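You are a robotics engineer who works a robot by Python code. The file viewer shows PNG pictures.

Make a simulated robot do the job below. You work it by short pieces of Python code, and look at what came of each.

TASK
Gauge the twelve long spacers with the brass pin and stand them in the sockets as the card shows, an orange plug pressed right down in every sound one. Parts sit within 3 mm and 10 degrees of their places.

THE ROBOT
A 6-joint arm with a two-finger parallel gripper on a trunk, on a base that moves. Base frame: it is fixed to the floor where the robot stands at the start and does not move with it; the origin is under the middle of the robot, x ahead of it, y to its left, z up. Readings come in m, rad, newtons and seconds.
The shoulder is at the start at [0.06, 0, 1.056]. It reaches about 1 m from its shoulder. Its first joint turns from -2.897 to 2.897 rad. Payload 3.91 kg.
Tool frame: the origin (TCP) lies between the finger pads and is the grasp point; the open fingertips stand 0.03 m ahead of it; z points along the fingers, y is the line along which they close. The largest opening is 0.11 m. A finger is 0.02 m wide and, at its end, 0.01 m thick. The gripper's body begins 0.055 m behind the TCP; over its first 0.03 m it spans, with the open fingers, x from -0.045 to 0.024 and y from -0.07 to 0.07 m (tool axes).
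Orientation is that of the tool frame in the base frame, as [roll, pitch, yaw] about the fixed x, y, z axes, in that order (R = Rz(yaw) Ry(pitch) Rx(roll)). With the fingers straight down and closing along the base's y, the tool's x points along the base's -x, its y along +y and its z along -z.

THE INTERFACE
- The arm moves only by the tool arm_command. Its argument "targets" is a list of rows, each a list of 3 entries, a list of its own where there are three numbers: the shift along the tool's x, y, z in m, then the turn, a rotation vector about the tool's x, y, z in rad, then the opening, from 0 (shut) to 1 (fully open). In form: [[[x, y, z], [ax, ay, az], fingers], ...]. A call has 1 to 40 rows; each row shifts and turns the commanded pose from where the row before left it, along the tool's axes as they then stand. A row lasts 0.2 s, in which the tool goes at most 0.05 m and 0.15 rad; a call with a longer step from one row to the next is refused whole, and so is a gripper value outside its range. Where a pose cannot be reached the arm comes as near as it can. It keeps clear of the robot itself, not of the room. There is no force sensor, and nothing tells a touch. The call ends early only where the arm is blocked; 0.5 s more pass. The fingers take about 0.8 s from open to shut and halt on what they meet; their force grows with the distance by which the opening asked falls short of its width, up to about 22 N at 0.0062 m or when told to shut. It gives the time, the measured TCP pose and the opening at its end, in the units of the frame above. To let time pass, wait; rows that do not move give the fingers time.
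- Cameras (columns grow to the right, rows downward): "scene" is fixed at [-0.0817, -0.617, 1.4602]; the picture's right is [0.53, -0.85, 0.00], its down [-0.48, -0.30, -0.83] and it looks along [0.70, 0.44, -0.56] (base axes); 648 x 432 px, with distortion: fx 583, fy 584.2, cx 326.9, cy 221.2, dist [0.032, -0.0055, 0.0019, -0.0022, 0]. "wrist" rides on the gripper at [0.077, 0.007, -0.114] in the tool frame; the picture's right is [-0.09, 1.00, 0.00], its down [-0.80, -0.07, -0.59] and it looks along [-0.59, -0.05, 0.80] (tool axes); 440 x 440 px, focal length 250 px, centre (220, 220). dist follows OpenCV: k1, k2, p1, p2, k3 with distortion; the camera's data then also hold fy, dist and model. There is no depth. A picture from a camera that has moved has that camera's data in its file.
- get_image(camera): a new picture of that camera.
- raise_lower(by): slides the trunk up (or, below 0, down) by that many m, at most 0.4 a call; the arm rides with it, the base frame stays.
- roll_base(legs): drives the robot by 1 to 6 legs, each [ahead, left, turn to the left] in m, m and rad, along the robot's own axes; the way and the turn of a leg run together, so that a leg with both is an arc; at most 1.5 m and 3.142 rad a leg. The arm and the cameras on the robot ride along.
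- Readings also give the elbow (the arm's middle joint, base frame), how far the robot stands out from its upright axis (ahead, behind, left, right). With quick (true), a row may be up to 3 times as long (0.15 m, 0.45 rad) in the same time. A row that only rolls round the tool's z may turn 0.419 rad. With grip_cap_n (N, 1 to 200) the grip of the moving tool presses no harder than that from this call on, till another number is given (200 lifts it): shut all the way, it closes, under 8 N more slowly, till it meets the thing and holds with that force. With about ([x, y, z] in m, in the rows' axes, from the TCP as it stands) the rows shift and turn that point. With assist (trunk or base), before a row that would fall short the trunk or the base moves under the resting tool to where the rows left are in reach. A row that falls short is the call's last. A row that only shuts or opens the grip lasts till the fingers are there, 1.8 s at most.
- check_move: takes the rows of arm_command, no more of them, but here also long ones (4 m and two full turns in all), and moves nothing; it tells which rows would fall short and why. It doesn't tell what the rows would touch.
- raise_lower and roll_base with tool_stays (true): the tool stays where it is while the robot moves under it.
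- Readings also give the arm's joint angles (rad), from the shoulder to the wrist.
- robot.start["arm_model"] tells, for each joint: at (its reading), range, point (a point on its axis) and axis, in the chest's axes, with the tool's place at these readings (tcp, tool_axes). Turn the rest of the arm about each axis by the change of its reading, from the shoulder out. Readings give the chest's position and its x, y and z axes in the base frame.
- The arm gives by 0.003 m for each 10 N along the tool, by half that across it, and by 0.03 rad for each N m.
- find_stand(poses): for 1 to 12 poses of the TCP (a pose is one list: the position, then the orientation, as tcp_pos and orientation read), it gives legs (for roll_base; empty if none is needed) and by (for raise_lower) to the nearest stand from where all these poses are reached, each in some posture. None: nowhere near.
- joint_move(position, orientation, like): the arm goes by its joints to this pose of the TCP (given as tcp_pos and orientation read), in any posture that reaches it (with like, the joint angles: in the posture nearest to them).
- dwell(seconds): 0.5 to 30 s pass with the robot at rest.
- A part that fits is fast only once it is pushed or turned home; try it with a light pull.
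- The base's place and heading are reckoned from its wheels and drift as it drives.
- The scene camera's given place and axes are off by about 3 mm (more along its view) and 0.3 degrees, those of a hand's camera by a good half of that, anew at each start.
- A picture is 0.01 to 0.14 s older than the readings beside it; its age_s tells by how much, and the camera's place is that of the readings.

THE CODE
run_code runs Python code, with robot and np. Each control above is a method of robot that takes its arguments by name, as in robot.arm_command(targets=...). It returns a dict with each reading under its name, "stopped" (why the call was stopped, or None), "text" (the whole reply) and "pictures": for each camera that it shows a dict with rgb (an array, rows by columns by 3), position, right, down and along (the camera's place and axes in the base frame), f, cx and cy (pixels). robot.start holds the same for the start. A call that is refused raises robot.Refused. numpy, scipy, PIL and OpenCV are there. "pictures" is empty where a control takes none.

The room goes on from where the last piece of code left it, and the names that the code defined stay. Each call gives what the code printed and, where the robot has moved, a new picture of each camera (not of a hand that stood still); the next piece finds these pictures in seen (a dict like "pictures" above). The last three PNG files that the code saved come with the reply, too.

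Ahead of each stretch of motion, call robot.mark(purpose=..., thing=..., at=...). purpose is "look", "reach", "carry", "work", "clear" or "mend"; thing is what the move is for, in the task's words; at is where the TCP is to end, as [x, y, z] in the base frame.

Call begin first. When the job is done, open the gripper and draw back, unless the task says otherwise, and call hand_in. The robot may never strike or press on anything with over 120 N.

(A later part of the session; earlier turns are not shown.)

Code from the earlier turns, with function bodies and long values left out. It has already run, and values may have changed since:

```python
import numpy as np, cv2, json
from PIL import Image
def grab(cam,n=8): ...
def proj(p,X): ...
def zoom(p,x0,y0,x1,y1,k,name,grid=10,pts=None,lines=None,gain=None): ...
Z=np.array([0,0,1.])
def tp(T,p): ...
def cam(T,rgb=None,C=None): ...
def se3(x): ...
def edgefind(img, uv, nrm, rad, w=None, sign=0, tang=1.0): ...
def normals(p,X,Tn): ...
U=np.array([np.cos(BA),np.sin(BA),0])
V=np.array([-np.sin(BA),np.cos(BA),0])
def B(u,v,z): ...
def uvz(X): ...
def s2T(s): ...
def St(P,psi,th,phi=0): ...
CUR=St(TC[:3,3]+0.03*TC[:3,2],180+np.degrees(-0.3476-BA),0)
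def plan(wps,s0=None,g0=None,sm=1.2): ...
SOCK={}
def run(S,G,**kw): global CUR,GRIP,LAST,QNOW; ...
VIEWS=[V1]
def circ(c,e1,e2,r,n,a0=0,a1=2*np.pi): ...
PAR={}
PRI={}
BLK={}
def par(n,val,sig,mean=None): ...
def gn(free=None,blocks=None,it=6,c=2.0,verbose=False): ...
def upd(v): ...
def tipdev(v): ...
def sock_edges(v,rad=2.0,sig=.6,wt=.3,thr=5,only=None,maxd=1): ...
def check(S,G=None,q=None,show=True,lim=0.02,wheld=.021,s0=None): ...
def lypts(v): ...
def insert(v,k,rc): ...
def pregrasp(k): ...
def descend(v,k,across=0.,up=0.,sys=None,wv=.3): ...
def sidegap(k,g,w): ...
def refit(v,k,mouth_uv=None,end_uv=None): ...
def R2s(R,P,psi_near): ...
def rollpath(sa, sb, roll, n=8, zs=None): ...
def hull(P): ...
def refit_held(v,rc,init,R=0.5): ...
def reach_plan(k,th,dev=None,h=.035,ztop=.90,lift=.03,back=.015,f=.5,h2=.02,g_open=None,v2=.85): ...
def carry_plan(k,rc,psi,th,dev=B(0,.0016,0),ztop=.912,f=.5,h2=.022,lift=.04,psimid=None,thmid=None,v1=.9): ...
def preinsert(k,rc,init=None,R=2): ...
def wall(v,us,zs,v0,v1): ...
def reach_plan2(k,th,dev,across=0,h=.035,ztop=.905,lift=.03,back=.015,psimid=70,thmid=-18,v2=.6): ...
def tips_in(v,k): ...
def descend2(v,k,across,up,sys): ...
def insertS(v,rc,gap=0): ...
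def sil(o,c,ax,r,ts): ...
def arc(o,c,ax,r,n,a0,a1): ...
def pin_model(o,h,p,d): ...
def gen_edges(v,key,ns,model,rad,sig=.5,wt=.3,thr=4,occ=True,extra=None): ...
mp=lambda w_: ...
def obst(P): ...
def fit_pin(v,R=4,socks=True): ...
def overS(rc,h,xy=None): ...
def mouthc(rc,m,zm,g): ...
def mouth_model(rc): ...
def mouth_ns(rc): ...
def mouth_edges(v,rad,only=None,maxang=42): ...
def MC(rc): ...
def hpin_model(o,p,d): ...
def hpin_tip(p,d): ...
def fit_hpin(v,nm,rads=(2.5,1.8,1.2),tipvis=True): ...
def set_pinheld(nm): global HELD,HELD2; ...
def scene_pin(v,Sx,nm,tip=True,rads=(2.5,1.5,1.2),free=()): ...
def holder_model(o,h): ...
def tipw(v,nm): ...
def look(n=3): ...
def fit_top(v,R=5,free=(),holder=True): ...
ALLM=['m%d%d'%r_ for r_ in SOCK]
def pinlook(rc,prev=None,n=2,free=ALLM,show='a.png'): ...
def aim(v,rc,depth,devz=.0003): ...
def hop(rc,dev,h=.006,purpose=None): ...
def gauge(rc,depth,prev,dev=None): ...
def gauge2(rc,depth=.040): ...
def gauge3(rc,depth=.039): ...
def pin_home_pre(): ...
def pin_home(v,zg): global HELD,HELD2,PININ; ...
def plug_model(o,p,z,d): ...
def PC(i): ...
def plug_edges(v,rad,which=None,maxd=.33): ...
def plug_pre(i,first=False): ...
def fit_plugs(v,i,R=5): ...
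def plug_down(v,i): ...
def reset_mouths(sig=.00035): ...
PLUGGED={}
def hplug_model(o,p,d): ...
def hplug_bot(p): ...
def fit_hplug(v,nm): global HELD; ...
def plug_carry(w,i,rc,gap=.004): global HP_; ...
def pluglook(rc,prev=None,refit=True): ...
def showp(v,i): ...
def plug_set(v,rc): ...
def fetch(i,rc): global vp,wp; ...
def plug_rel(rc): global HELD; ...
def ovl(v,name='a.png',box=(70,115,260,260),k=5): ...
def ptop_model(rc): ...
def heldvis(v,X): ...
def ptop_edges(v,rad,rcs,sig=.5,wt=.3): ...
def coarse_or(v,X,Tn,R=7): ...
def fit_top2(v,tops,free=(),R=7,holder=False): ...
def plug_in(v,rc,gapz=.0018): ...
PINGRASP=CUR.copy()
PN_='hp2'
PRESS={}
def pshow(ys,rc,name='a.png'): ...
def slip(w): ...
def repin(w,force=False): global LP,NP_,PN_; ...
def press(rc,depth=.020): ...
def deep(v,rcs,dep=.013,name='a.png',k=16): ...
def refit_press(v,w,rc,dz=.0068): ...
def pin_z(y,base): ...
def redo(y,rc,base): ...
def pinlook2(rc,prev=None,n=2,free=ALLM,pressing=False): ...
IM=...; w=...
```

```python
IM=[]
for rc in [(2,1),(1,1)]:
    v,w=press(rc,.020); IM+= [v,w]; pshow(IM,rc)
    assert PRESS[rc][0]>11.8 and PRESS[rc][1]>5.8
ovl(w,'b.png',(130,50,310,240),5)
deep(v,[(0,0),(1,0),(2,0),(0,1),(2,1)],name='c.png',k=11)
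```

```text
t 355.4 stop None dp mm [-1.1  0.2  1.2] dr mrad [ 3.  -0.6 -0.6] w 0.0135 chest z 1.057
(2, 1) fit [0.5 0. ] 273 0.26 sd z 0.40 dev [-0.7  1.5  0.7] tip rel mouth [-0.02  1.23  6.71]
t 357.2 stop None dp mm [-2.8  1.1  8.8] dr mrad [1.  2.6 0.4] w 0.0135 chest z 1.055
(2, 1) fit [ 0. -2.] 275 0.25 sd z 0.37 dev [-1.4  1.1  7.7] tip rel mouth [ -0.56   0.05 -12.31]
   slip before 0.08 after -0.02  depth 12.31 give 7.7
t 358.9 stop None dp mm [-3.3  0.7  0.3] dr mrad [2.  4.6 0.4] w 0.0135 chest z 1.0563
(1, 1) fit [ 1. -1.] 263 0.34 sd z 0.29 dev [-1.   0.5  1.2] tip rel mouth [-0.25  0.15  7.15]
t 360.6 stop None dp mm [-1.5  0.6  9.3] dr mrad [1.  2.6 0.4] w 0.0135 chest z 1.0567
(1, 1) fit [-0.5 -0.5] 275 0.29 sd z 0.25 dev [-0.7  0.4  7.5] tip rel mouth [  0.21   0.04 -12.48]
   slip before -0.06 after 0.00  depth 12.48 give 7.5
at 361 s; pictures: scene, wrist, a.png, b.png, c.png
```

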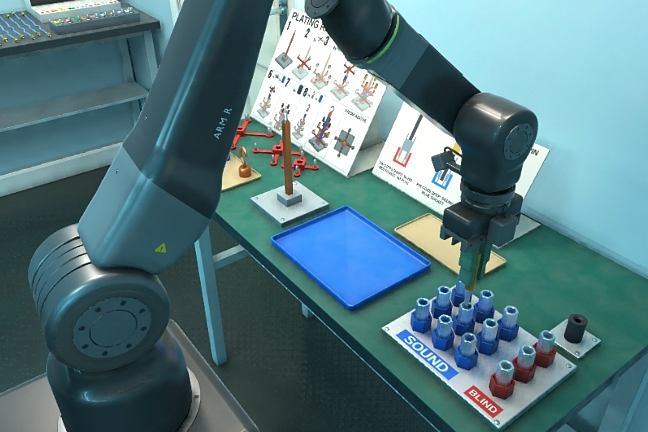

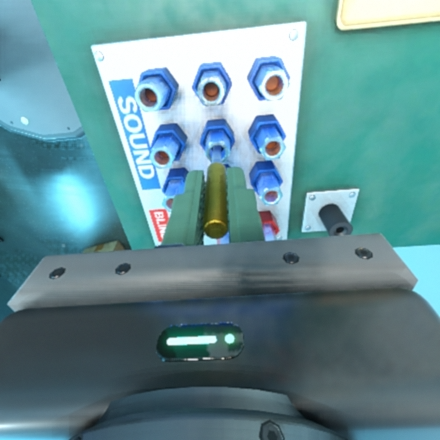

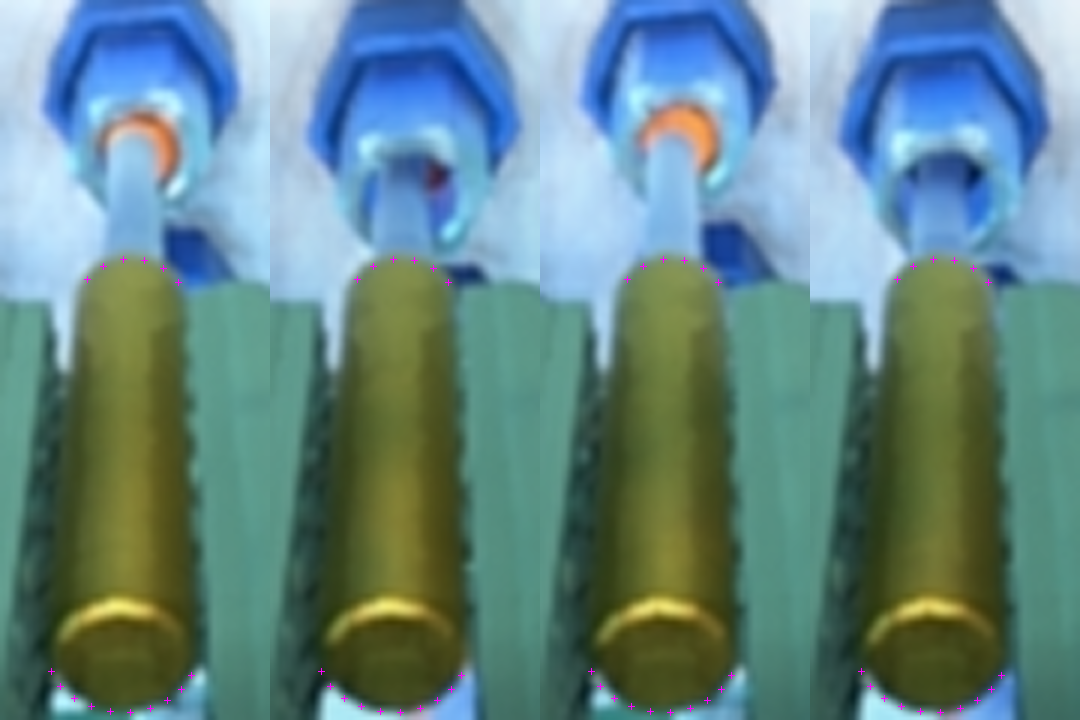

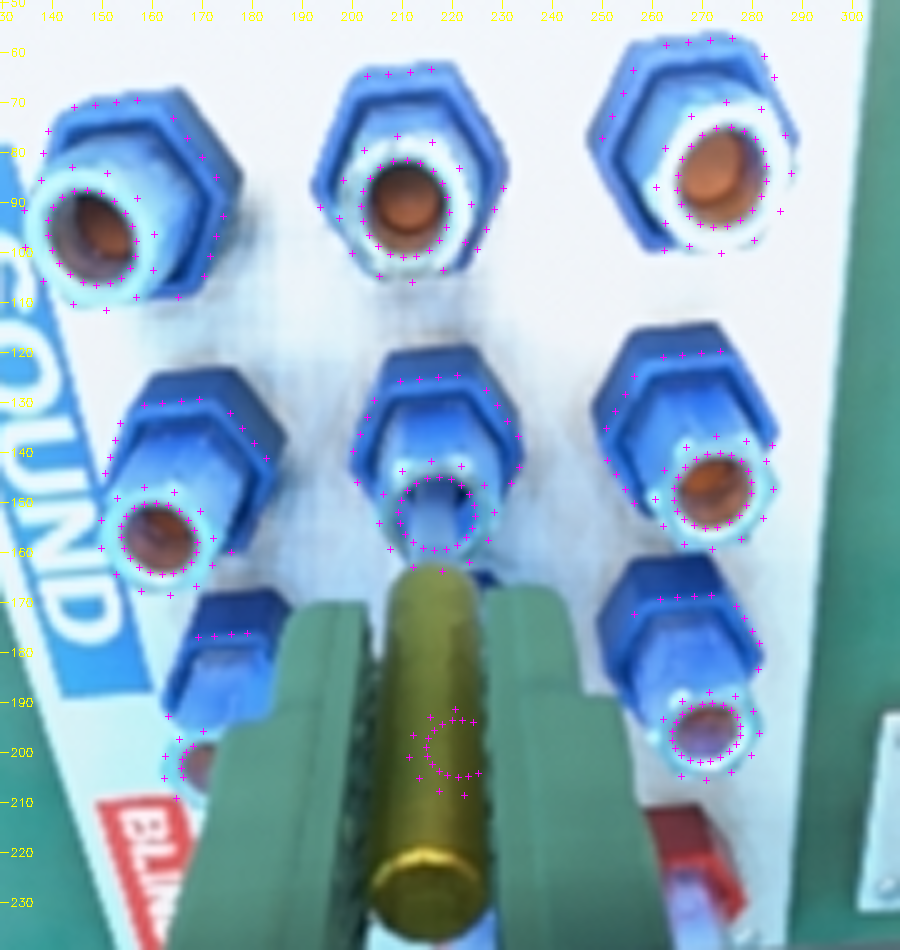

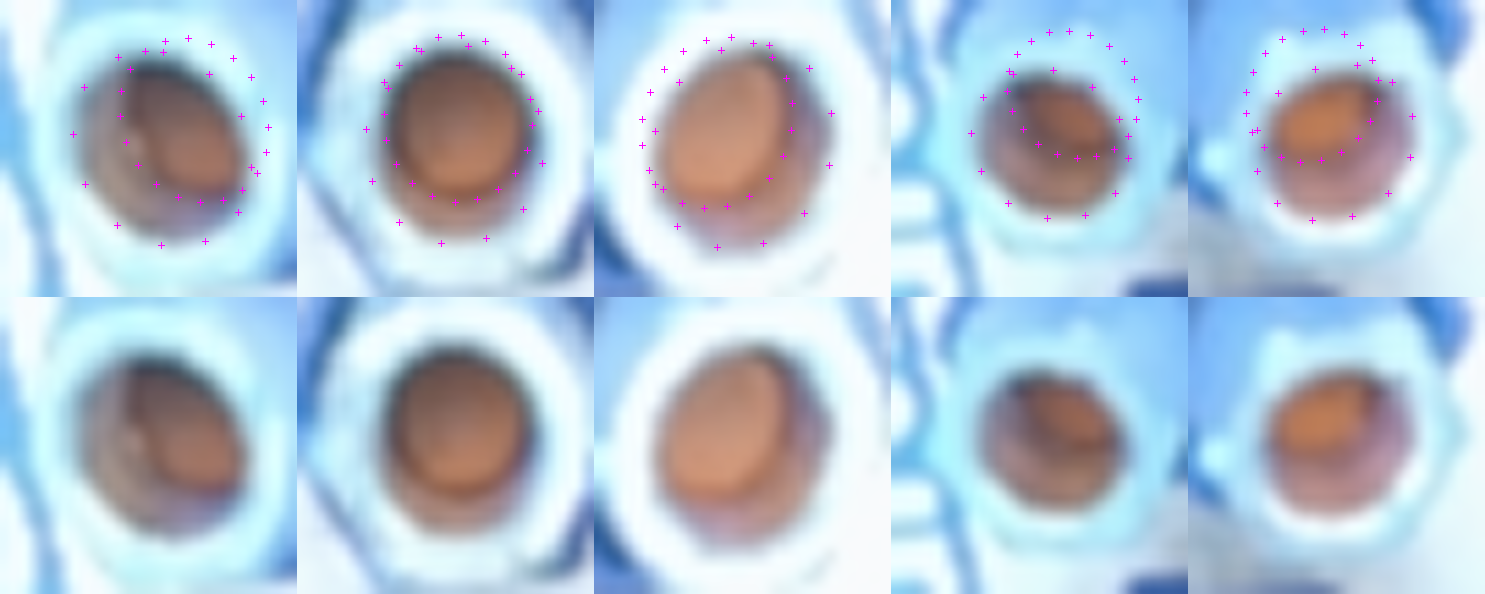

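```python
def fitted(y): return sum(1 for k in BLK if k.endswith('_'+y['id']) and k[:2] in('mo','e_','pt'))>=6
cands=[]
for y in VIEWS[50:126]:
    if not fitted(y): continue
    for r_ in SOCK:
        if r_[1]==3 or r_ not in y['stand'] or r_ in y.get('nomouth',()): continue
        c=MC(r_); d=y['position']-c; ang=np.degrees(np.arccos(d[2]/np.linalg.norm(d))); uv=proj(y,c[None])[0]
        if ang<17 and 14<uv.min() and uv.max()<425 and heldvis(y,c[None])[0]: cands.append((y['id'],r_,round(ang,1),round(np.linalg.norm(d),3)))
print(len(cands),cands)
VD={y['id']:y for y in VIEWS}
ims=[]
for vid,r_,ang,dist in sorted(cands,key=lambda t:t[3])[:24]:
    y=VD[vid]; c=proj(y,MC(r_)[None])[0]; P=proj(y,circ(MC(r_)-.029*Z,U,V,.0045,12)[0]); b=(int(c[0])-15,int(c[1])-15,int(c[0])+16,int(c[1])+16)
    im=zoom(y,*b,8,None,grid=0,pts=P); im=cv2.resize(im,(248,248)); cv2.putText(im,'%s %s %.0f'%(vid,r_,ang),(3,14),0,.5,(255,0,0),1); ims.append(im)
while len(ims)%6: ims.append(ims[0]*0)
Image.fromarray(np.vstack([np.hstack(ims[i:i+6]) for i in range(0,len(ims),6)])).save('a.png')
```

```text
56 [('v58', (1, 2), np.float64(14.1), np.float64(0.228)), ('v58', (2, 2), np.float64(4.1), np.float64(0.222)), ('v59', (1, 2), np.float64(15.2), np.float64(0.215)), ('v59', (2, 2), np.float64(4.4), np.float64(0.208)), ('v60', (0, 2), np.float64(14.7), np.float64(0.228)), ('v60', (1, 2), np.float64(4.1), np.float64(0.221)), ('v60', (2, 2), np.float64(9.6), np.float64(0.224)), ('v61', (0, 2), np.float64(15.2), np.float64(0.214)), ('v61', (1, 2), np.float64(3.8), np.float64(0.207)), ('v61', (2, 2), np.float64(10.5), np.float64(0.21)), ('v62', (0, 2), np.float64(4.4), np.float64(0.221)), ('v62', (1, 2), np.float64(9.7), np.float64(0.224)), ('v63', (0, 2), np.float64(4.3), np.float64(0.207)), ('v63',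 (1, 2), np.float64(10.4), np.float64(0.21)), ('v64', (0, 1), np.float64(8.4), np.float64(0.223)), ('v64', (1, 1), np.float64(11.9), np.float64(0.226)), ('v65', (0, 1), np.float64(9.5), np.float64(0.193)), ('v65', (1, 1), np.float64(14.0), np.float64(0.196)), ('v66', (0, 1), np.float64(10.2), np.float64(0.178)), ('v66', (1, 1), np.float64(15.1), np.float64(0.181)), ('v67', (0, 0), np.float64(14.4), np.float64(0.229)), ('v67', (0, 1), np.float64(15.9), np.float64(0.231)), ('v67', (1, 1), np.float64(8.1), np.float64(0.224)), ('v67', (2, 1), np.float64(11.9), np.float64(0.227)), ('v68', (1, 1), np.float64(10.4), np.float64(0.18)), ('v68', (2, 1), np.float64(14.7), np.float64(0.183)), ('v69', (1, 0), np.float64(14.5), np.float64(0.227)), ('v69', (1, 1), np.float64(15.8), np.float64(0.228)), ('v69', (2, 1), np.float64(8.1), np.float64(0.222)), ('v70', (2, 1), np.float64(10.0), np.float64(0.179)), ('v71', (1, 0), np.float64(15.8), np.float64(0.23)), ('v71', (2, 0), np.float64(8.4), np.float64(0.224)), ('v72', (2, 0), np.float64(10.2), np.float64(0.178)), ('v73', (0, 0), np.float64(15.9), np.float64(0.229)), ('v73', (1, 0), np.float64(8.2), np.float64(0.223)), ('v73', (2, 0), np.float64(11.9), np.float64(0.225)), ('v74', (1, 0), np.float64(10.2), np.float64(0.179)), ('v74', (2, 0), np.float64(14.6), np.float64(0.182)), ('v75', (0, 0), np.float64(8.5), np.float64(0.221)), ('v75', (1, 0), np.float64(12.0), np.float64(0.224)), ('v76', (0, 0), np.float64(9.9), np.float64(0.179)), ('v76', (1, 0), np.float64(15.1), np.float64(0.183)), ('v87', (0, 1), np.float64(11.9), np.float64(0.162)), ('v87', (1, 1), np.float64(16.7), np.float64(0.166)), ('v88', (0, 1), np.float64(12.9), np.float64(0.152)), ('v92', (0, 0), np.float64(10.7), np.float64(0.161)), ('v92', (1, 0), np.float64(16.4), np.float64(0.165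)), ('v93', (0, 0), np.float64(11.6), np.float64(0.151)), ('v97', (1, 1), np.float64(12.0), np.float64(0.161)), ('v98', (1, 1), np.float64(12.2), np.float64(0.152)), ('v107', (1, 0), np.float64(11.6), np.float64(0.161)), ('v108', (1, 0), np.float64(12.5), np.float64(0.151)), ('v112', (2, 1), np.float64(11.4), np.float64(0.162)), ('v113', (2, 1), np.float64(11.9), np.float64(0.152)), ('v122', (2, 0), np.float64(11.1), np.float64(0.161)), ('v123', (2, 0), np.float64(12.7), np.float64(0.151))]
at 361 s; pictures: a.png
```

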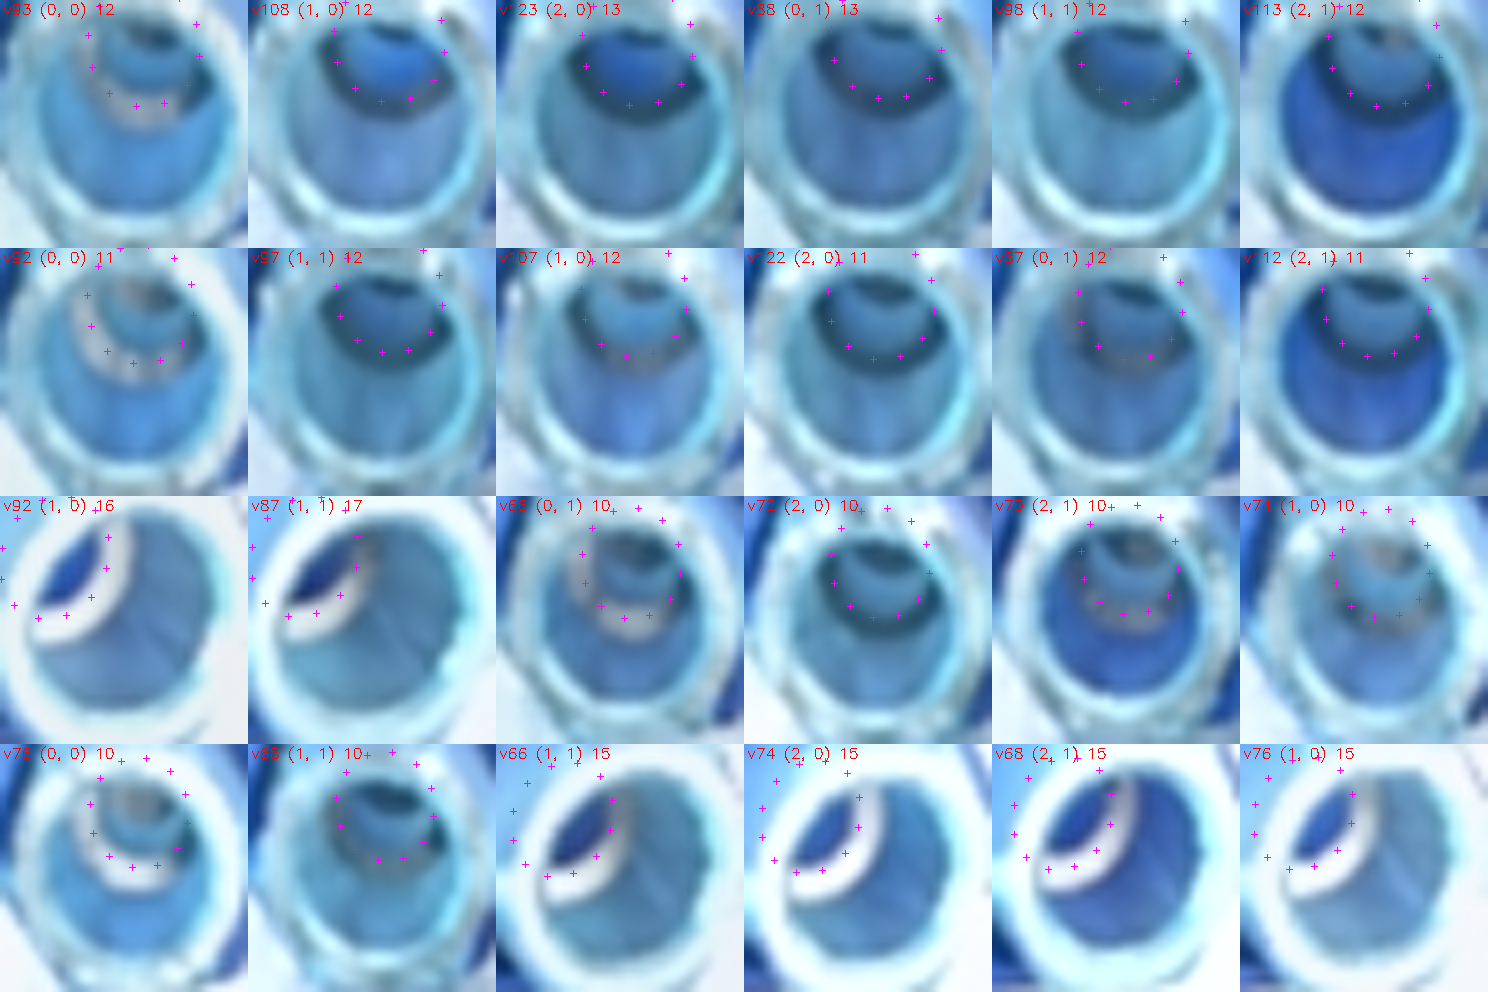

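```python
from scipy.optimize import least_squares
def inner_obs(y,r_,dep,rad_m,rad=1.2,w=None,span=60):
    c=MC(r_); o=y['position']; d=c-o; a0=np.arctan2(d@V,d@U)
    X,Tn=circ(c-dep*Z,U,V,rad_m,11,a0-np.radians(span),a0+np.radians(span))
    t=(c[2]-.0015-o[2])/(X[:,2]-o[2]); H=o+(X-o)*t[:,None]; ok=np.linalg.norm(H[:,:2]-c[:2],axis=1)<.0052
    if ok.sum()<3: return None
    uv,n=normals(y,X[ok],Tn[ok]); of,st=edgefind(y['f32'],uv,n,rad,w=w,tang=.5); k=st>4
    return (y,r_,((X[ok]-(c-dep*Z))/rad_m)[k],(uv+of[:,None]*n)[k],n[k])
def solve(obs,d0,r0,rsig):
    rcs=sorted({o[1] for o in obs})
    def f(p):
        R=[]
        for y,r_,E,q,n in obs:
            i=rcs.index(r_); X=MC(r_)+(p[2+2*i]*U+p[3+2*i]*V-p[0]*Z)*1e-3+E*p[1]*1e-3; R.append(((proj(y,X)-q)*n).sum(1)/.5)
        return np.r_[np.concatenate(R),(p[1]-r0)/rsig,p[2:]/.3]
    s=least_squares(f,np.r_[d0,r0,np.zeros(2*len(rcs))],loss='soft_l1'); C=np.linalg.inv(s.jac.T@s.jac); return s.x[:2],np.sqrt(np.diag(C))[:2],np.median(np.abs(s.fun))*.5
D,r0=29.,6.3
for it in range(3):
    obs=[o for o in (inner_obs(VD[vid],r_,D*1e-3,r0*1e-3,1.1) for vid,r_,ang,dist in cands) if o]; (D,r0),sd,med=solve(obs,D,6.3,.15); print('step',len(obs),D,r0,sd,med)
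# pressed plug tops (edge of the bright face) and unpressed ones
homeat={(2,2):135,(1,2):137,(0,2):139,(0,1):141,(0,0):143,(1,0):145,(2,0):147,(2,1):149,(1,1):151}
c2=[];c3=[]
for y in VIEWS[132:]:
    for r_ in homeat:
        c=MC(r_); d=y['position']-c; ang=np.degrees(np.arccos(d[2]/np.linalg.norm(d))); uv=proj(y,c[None])[0]
        if ang<30 and 14<uv.min() and uv.max()<425 and heldvis(y,circ(c,U,V,.006,8)[0]).all():
            if int(y['id'][1:])>homeat[r_]: c2.append((y,r_))
            elif r_ in y['nomouth']: c3.append((y,r_))
d,r1=13.,5.
for it in range(3):
    obs=[o for o in (inner_obs(y,r_,d*1e-3,r1*1e-3,1.2,w=(1,0,-.3)) for y,r_ in c2) if o]; (d,r1),sd,med=solve(obs,d,5.1,.3); print('plug top',len(obs),d,r1,sd,med)
```

```text
step 56 30.47182024387238 6.467326457773768 [0.3878 0.0735] 0.17938279420093145
step 56 30.48499682474667 6.461744574919112 [0.3851 0.073 ] 0.17848409955647596
step 56 30.484441815677602 6.461364537303786 [0.3851 0.073 ] 0.1782975048889398
plug top 25 13.91612154104677 4.763595173976647 [0.5551 0.15  ] 0.15612016559858813
plug top 25 15.165214506532717 4.7986925914881375 [0.3831 0.1173] 0.14809261103016655
plug top 25 15.11623253850511 4.735238920638603 [0.383  0.1168] 0.14394021843799032
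at 361 s; pictures: none, as the robot has not moved
```

```python
print(PRESS); v=pin_home_pre(); Image.open('a.png').save('c.png'); ovl(v,'b.png',(0,0,260,200),4)
```

```text
{(2, 2): (np.float64(13.126158030364765), np.float64(6.581856830024657)), (1, 2): (np.float64(12.771586126690382), np.float64(7.2280198025507225)), (0, 2): (np.float64(13.04036358936822), np.float64(6.528700356387862)), (0, 1): (np.float64(13.997659817497565), np.float64(6.197805333325368)), (0, 0): (13.8, 6.4), (1, 0): (np.float64(12.99352515132568), np.float64(7.008078035347864)), (2, 0): (np.float64(13.058967757305084), np.float64(6.941480353740204)), (2, 1): (np.float64(12.307118734481758), np.float64(7.692680240679151)), (1, 1): (np.float64(12.47945013923446), np.float64(7.519690541805235))}
rows 7 ikerr 0.0000 lim 0.83 minq6 0.88 maxdq 0.16 q [ 0.26  0.98  0.    1.   -0.    1.16  1.31] {'held/pin': (7, 6), 'held/stand': (19, 1)}
t 362.9 stop None dp mm [-3.1  1.2  0.8] dr mrad [ 2.   1.6 -0.6] w 0.0135 chest z 1.0567
fit (array([5., 0.]), 216, np.float64(0.25312896920343847)) dev [-2.9  1.1  2.4] tip rel holder [-2.72  1.22  9.41]
at 363 s; pictures: scene, wrist, a.png, c.png, b.png
```

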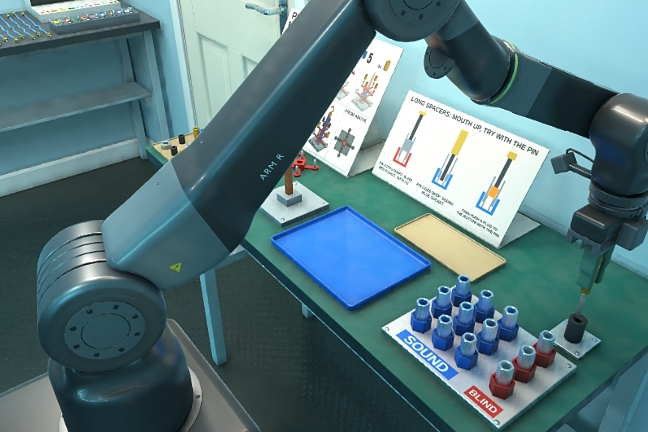

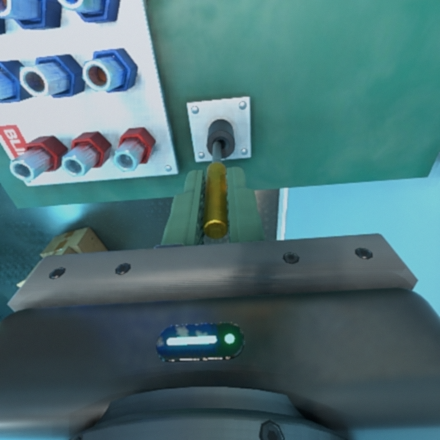

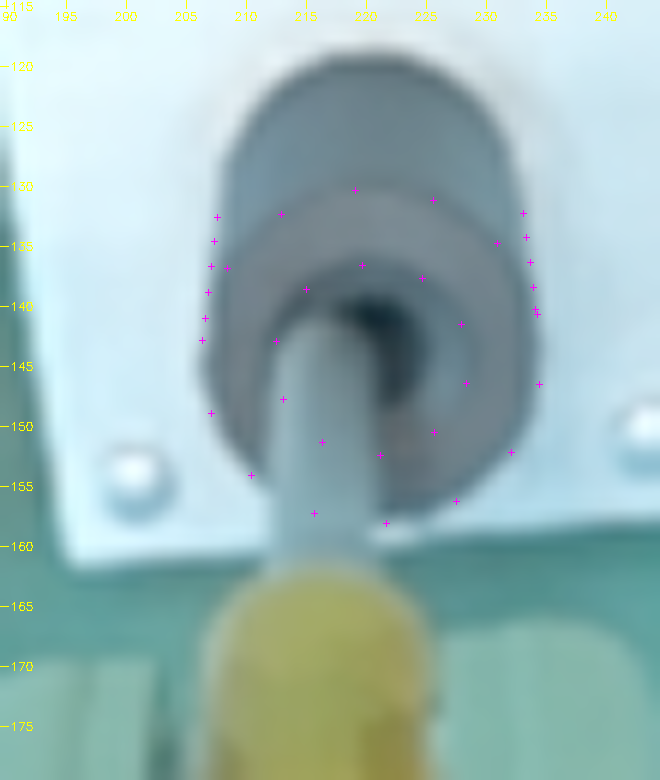

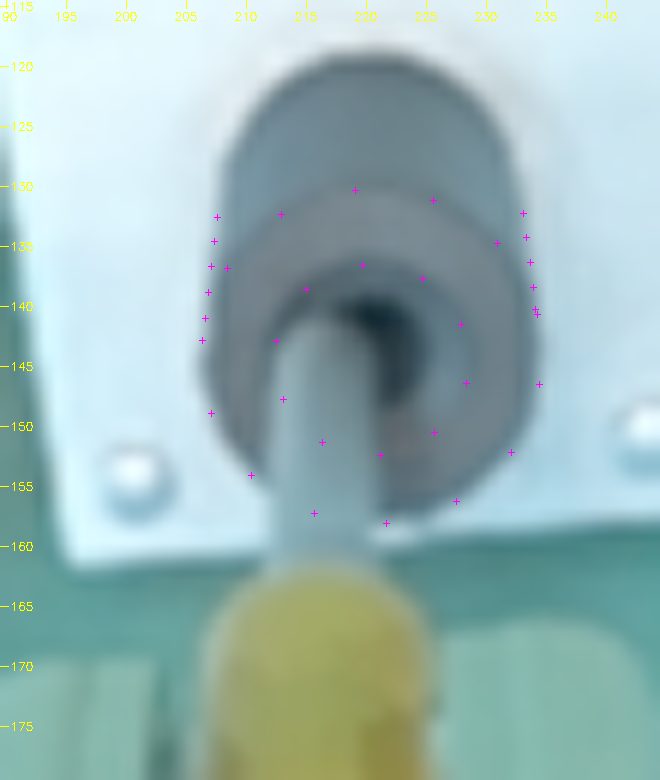

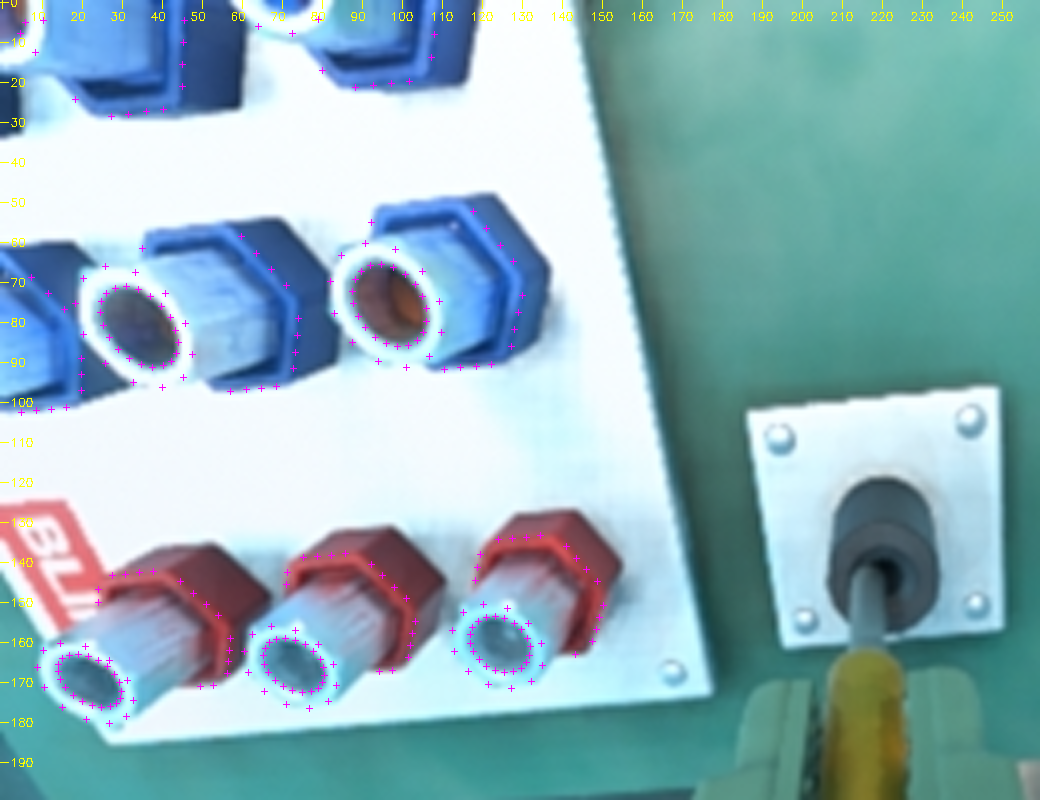

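```python
zg=PINGRASP[2]+(PAR[PN_][2]-PAR['hp2'][2])-.0003; print(zg)
pin_home(v,zg); x=look(2); zoom(x,160,110,280,260,5,'a.png')
```

```text
0.869494990509242
t 364.6 stop None dp mm [-2.6 -0.2  2.8] dr mrad [-0.  -2.6 -1.6] w 0.0135 chest z 1.0568
tip rel holder [ -0.38  -0.16 -34.98]
t 365.7 stop None dp mm [-4.1  1.4  1.6] dr mrad [ 1.   0.6 -1.6] w 0.0225 chest z 1.0567
at 366 s; pictures: scene, wrist, a.png
```

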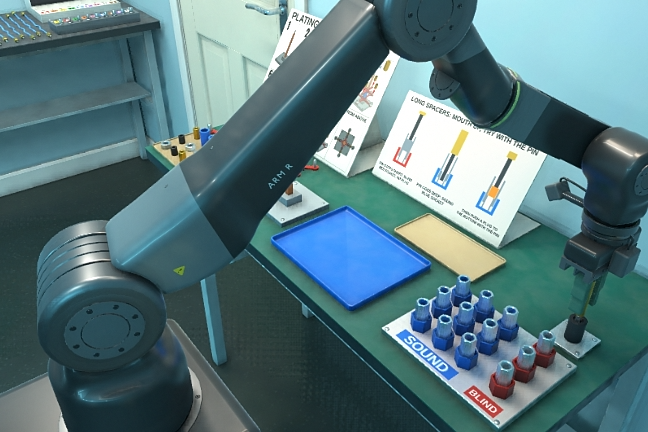

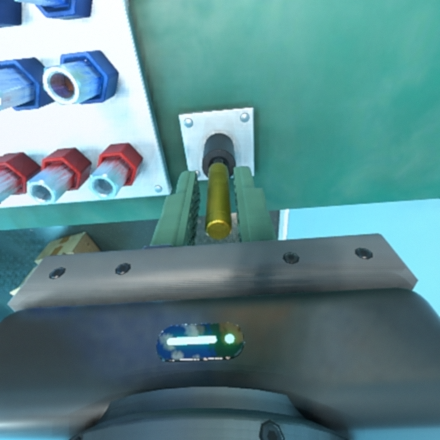

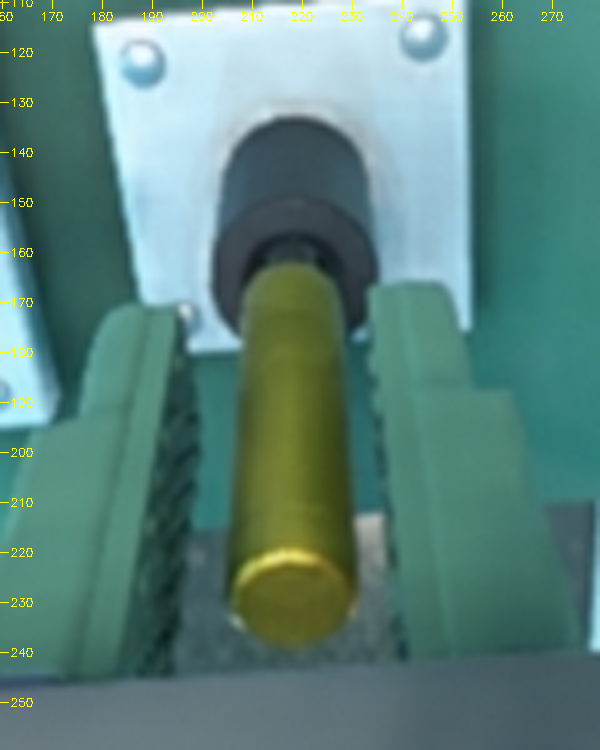

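```python
a=CUR.copy(); a[2]=.94; e_=St(B(.70,-.275,1.01),90,0); b=a+(e_-a)*.15; b[2]=.98
S,G=plan([(a,.45,.04/.11),(b,.6,1.0),(e_,.6,1.0)],sm=1.0); q,best,_=check(S,G,lim=.03); print(np.round([uvz(s[:3]) for s in S],3),np.round(G,2))
assert min(b_ for k,b_ in best.items() if k!='fing/pin')>.01 and best['fing/pin']>.003
robot.mark(purpose="clear",thing="brass pin and the spacers",at=[float(x) for x in s2T(e_)[:3,3]])
run(S,G); f=look(4); r_=fit_top(f); print(r_)
zoom(f,120,0,380,190,5,'a.png',grid=0,gain=.85)
sc=grab('scene',6); zoom(sc,370,255,620,432,5,'b.png',grid=0)
s0=robot.start['pictures']['scene']['rgb']; Image.fromarray(np.vstack([s0,sc['rgb']])).save('c.png')
```

```text
rows 11 ikerr 0.0000 lim 0.76 minq6 1.08 maxdq 0.09 q [ 0.24  0.59  0.    1.42 -0.    1.14  1.33] {'fing/pin': (11, 0)}
[[ 0.83  -0.32   0.876]
 [ 0.83  -0.32   0.895]
 [ 0.83  -0.32   0.915]
 [ 0.83  -0.32   0.936]
 [ 0.821 -0.317  0.959]
 [ 0.806 -0.312  0.98 ]
 [ 0.782 -0.303  0.988]
 [ 0.757 -0.295  0.995]
 [ 0.732 -0.286  1.001]
 [ 0.708 -0.278  1.008]
 [ 0.7   -0.275  1.01 ]] [0.36 0.36 0.36 0.36 1.   1.   1.   1.   1.   1.   1.  ]
t 368.3 stop None dp mm [-2.7  0.2  2.2] dr mrad [ 2.   0.6 -1.6] w 0.11 chest z 1.0555
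(array([1. , 0.5]), 361, np.float64(0.3470201322870074), array([0.0005, 0.0006, 0.0003, 0.0029, 0.0028, 0.0012]))
at 368 s; pictures: scene, wrist, a.png, b.png, c.png
```

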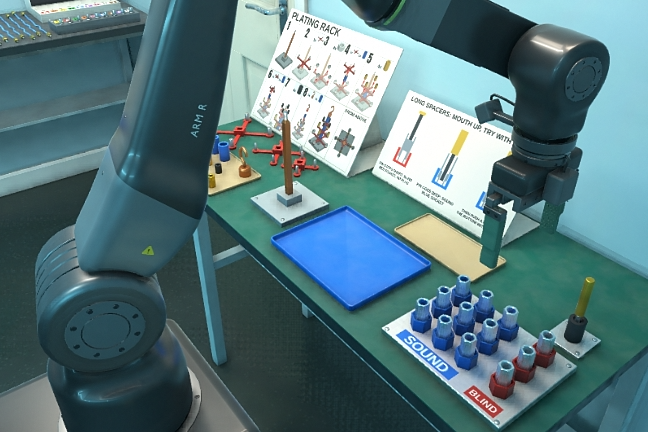

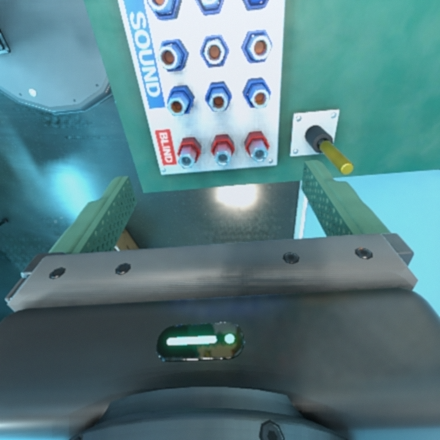

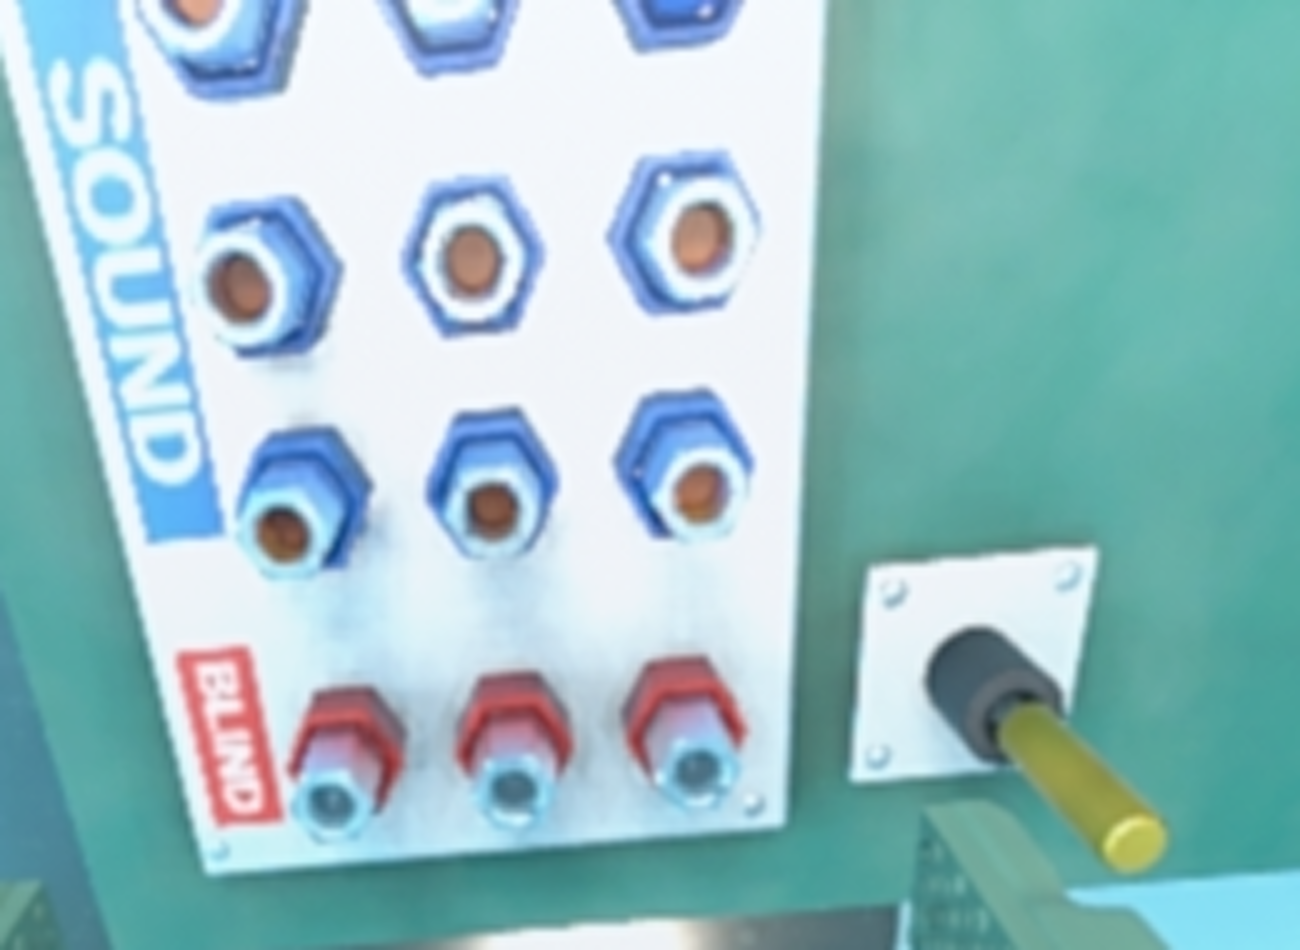

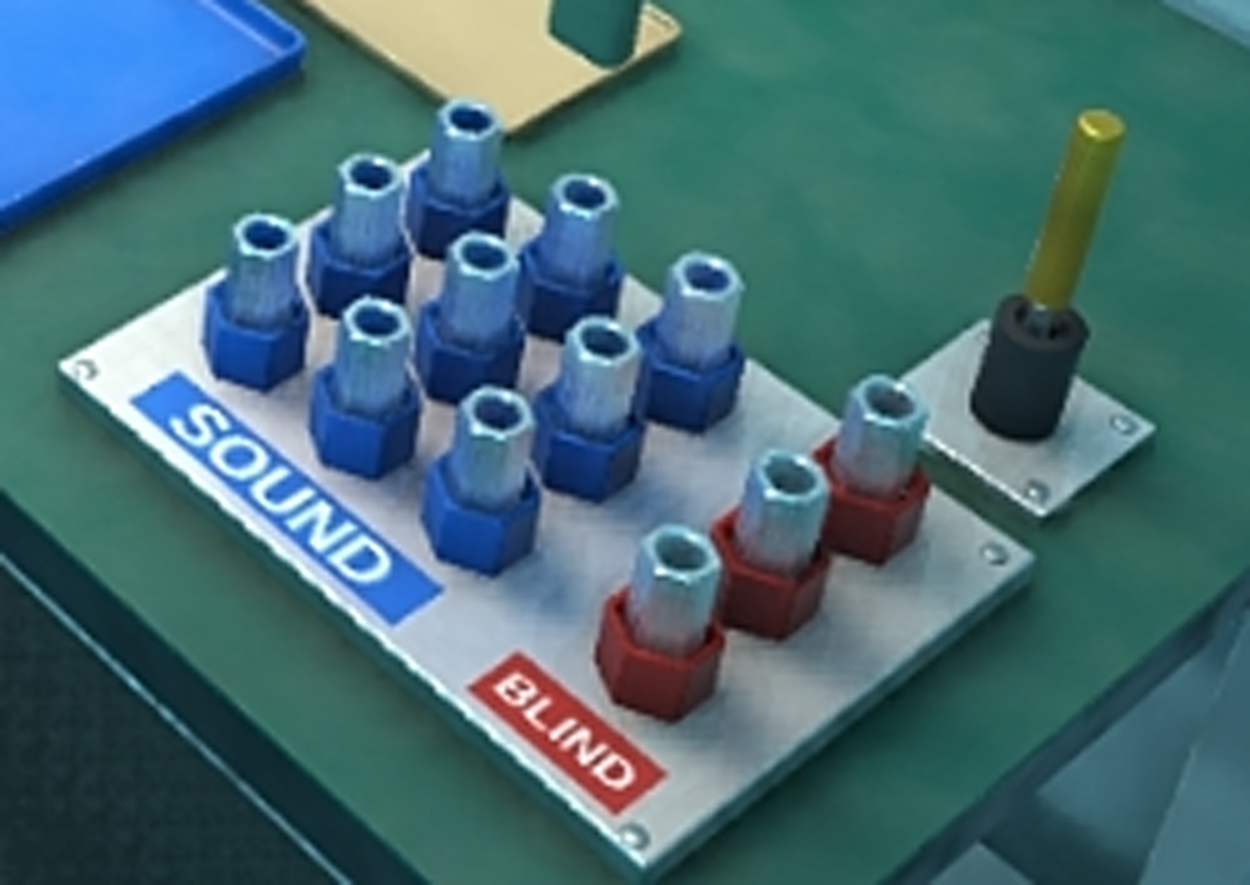

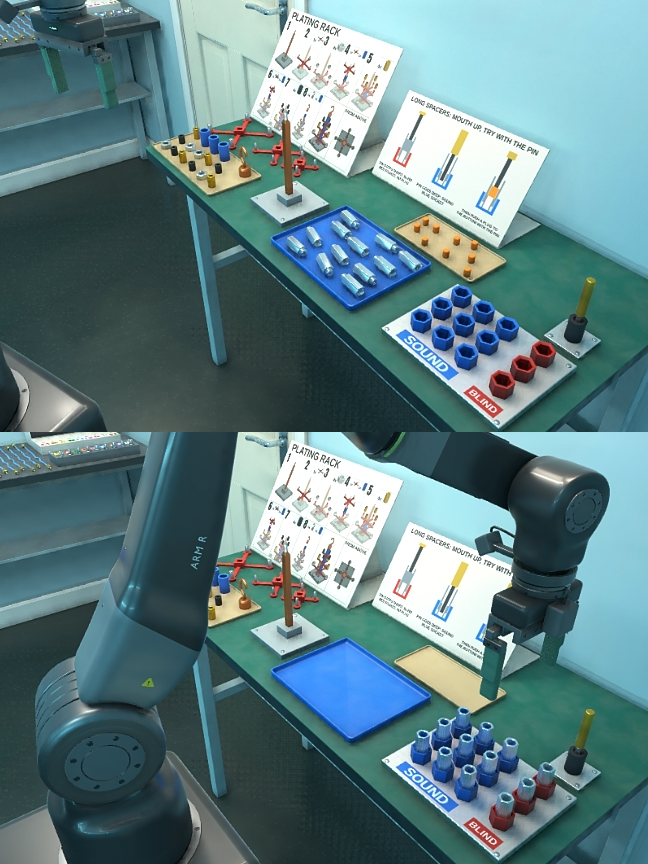

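Request:
hand_in()

```text
Handed in.
```

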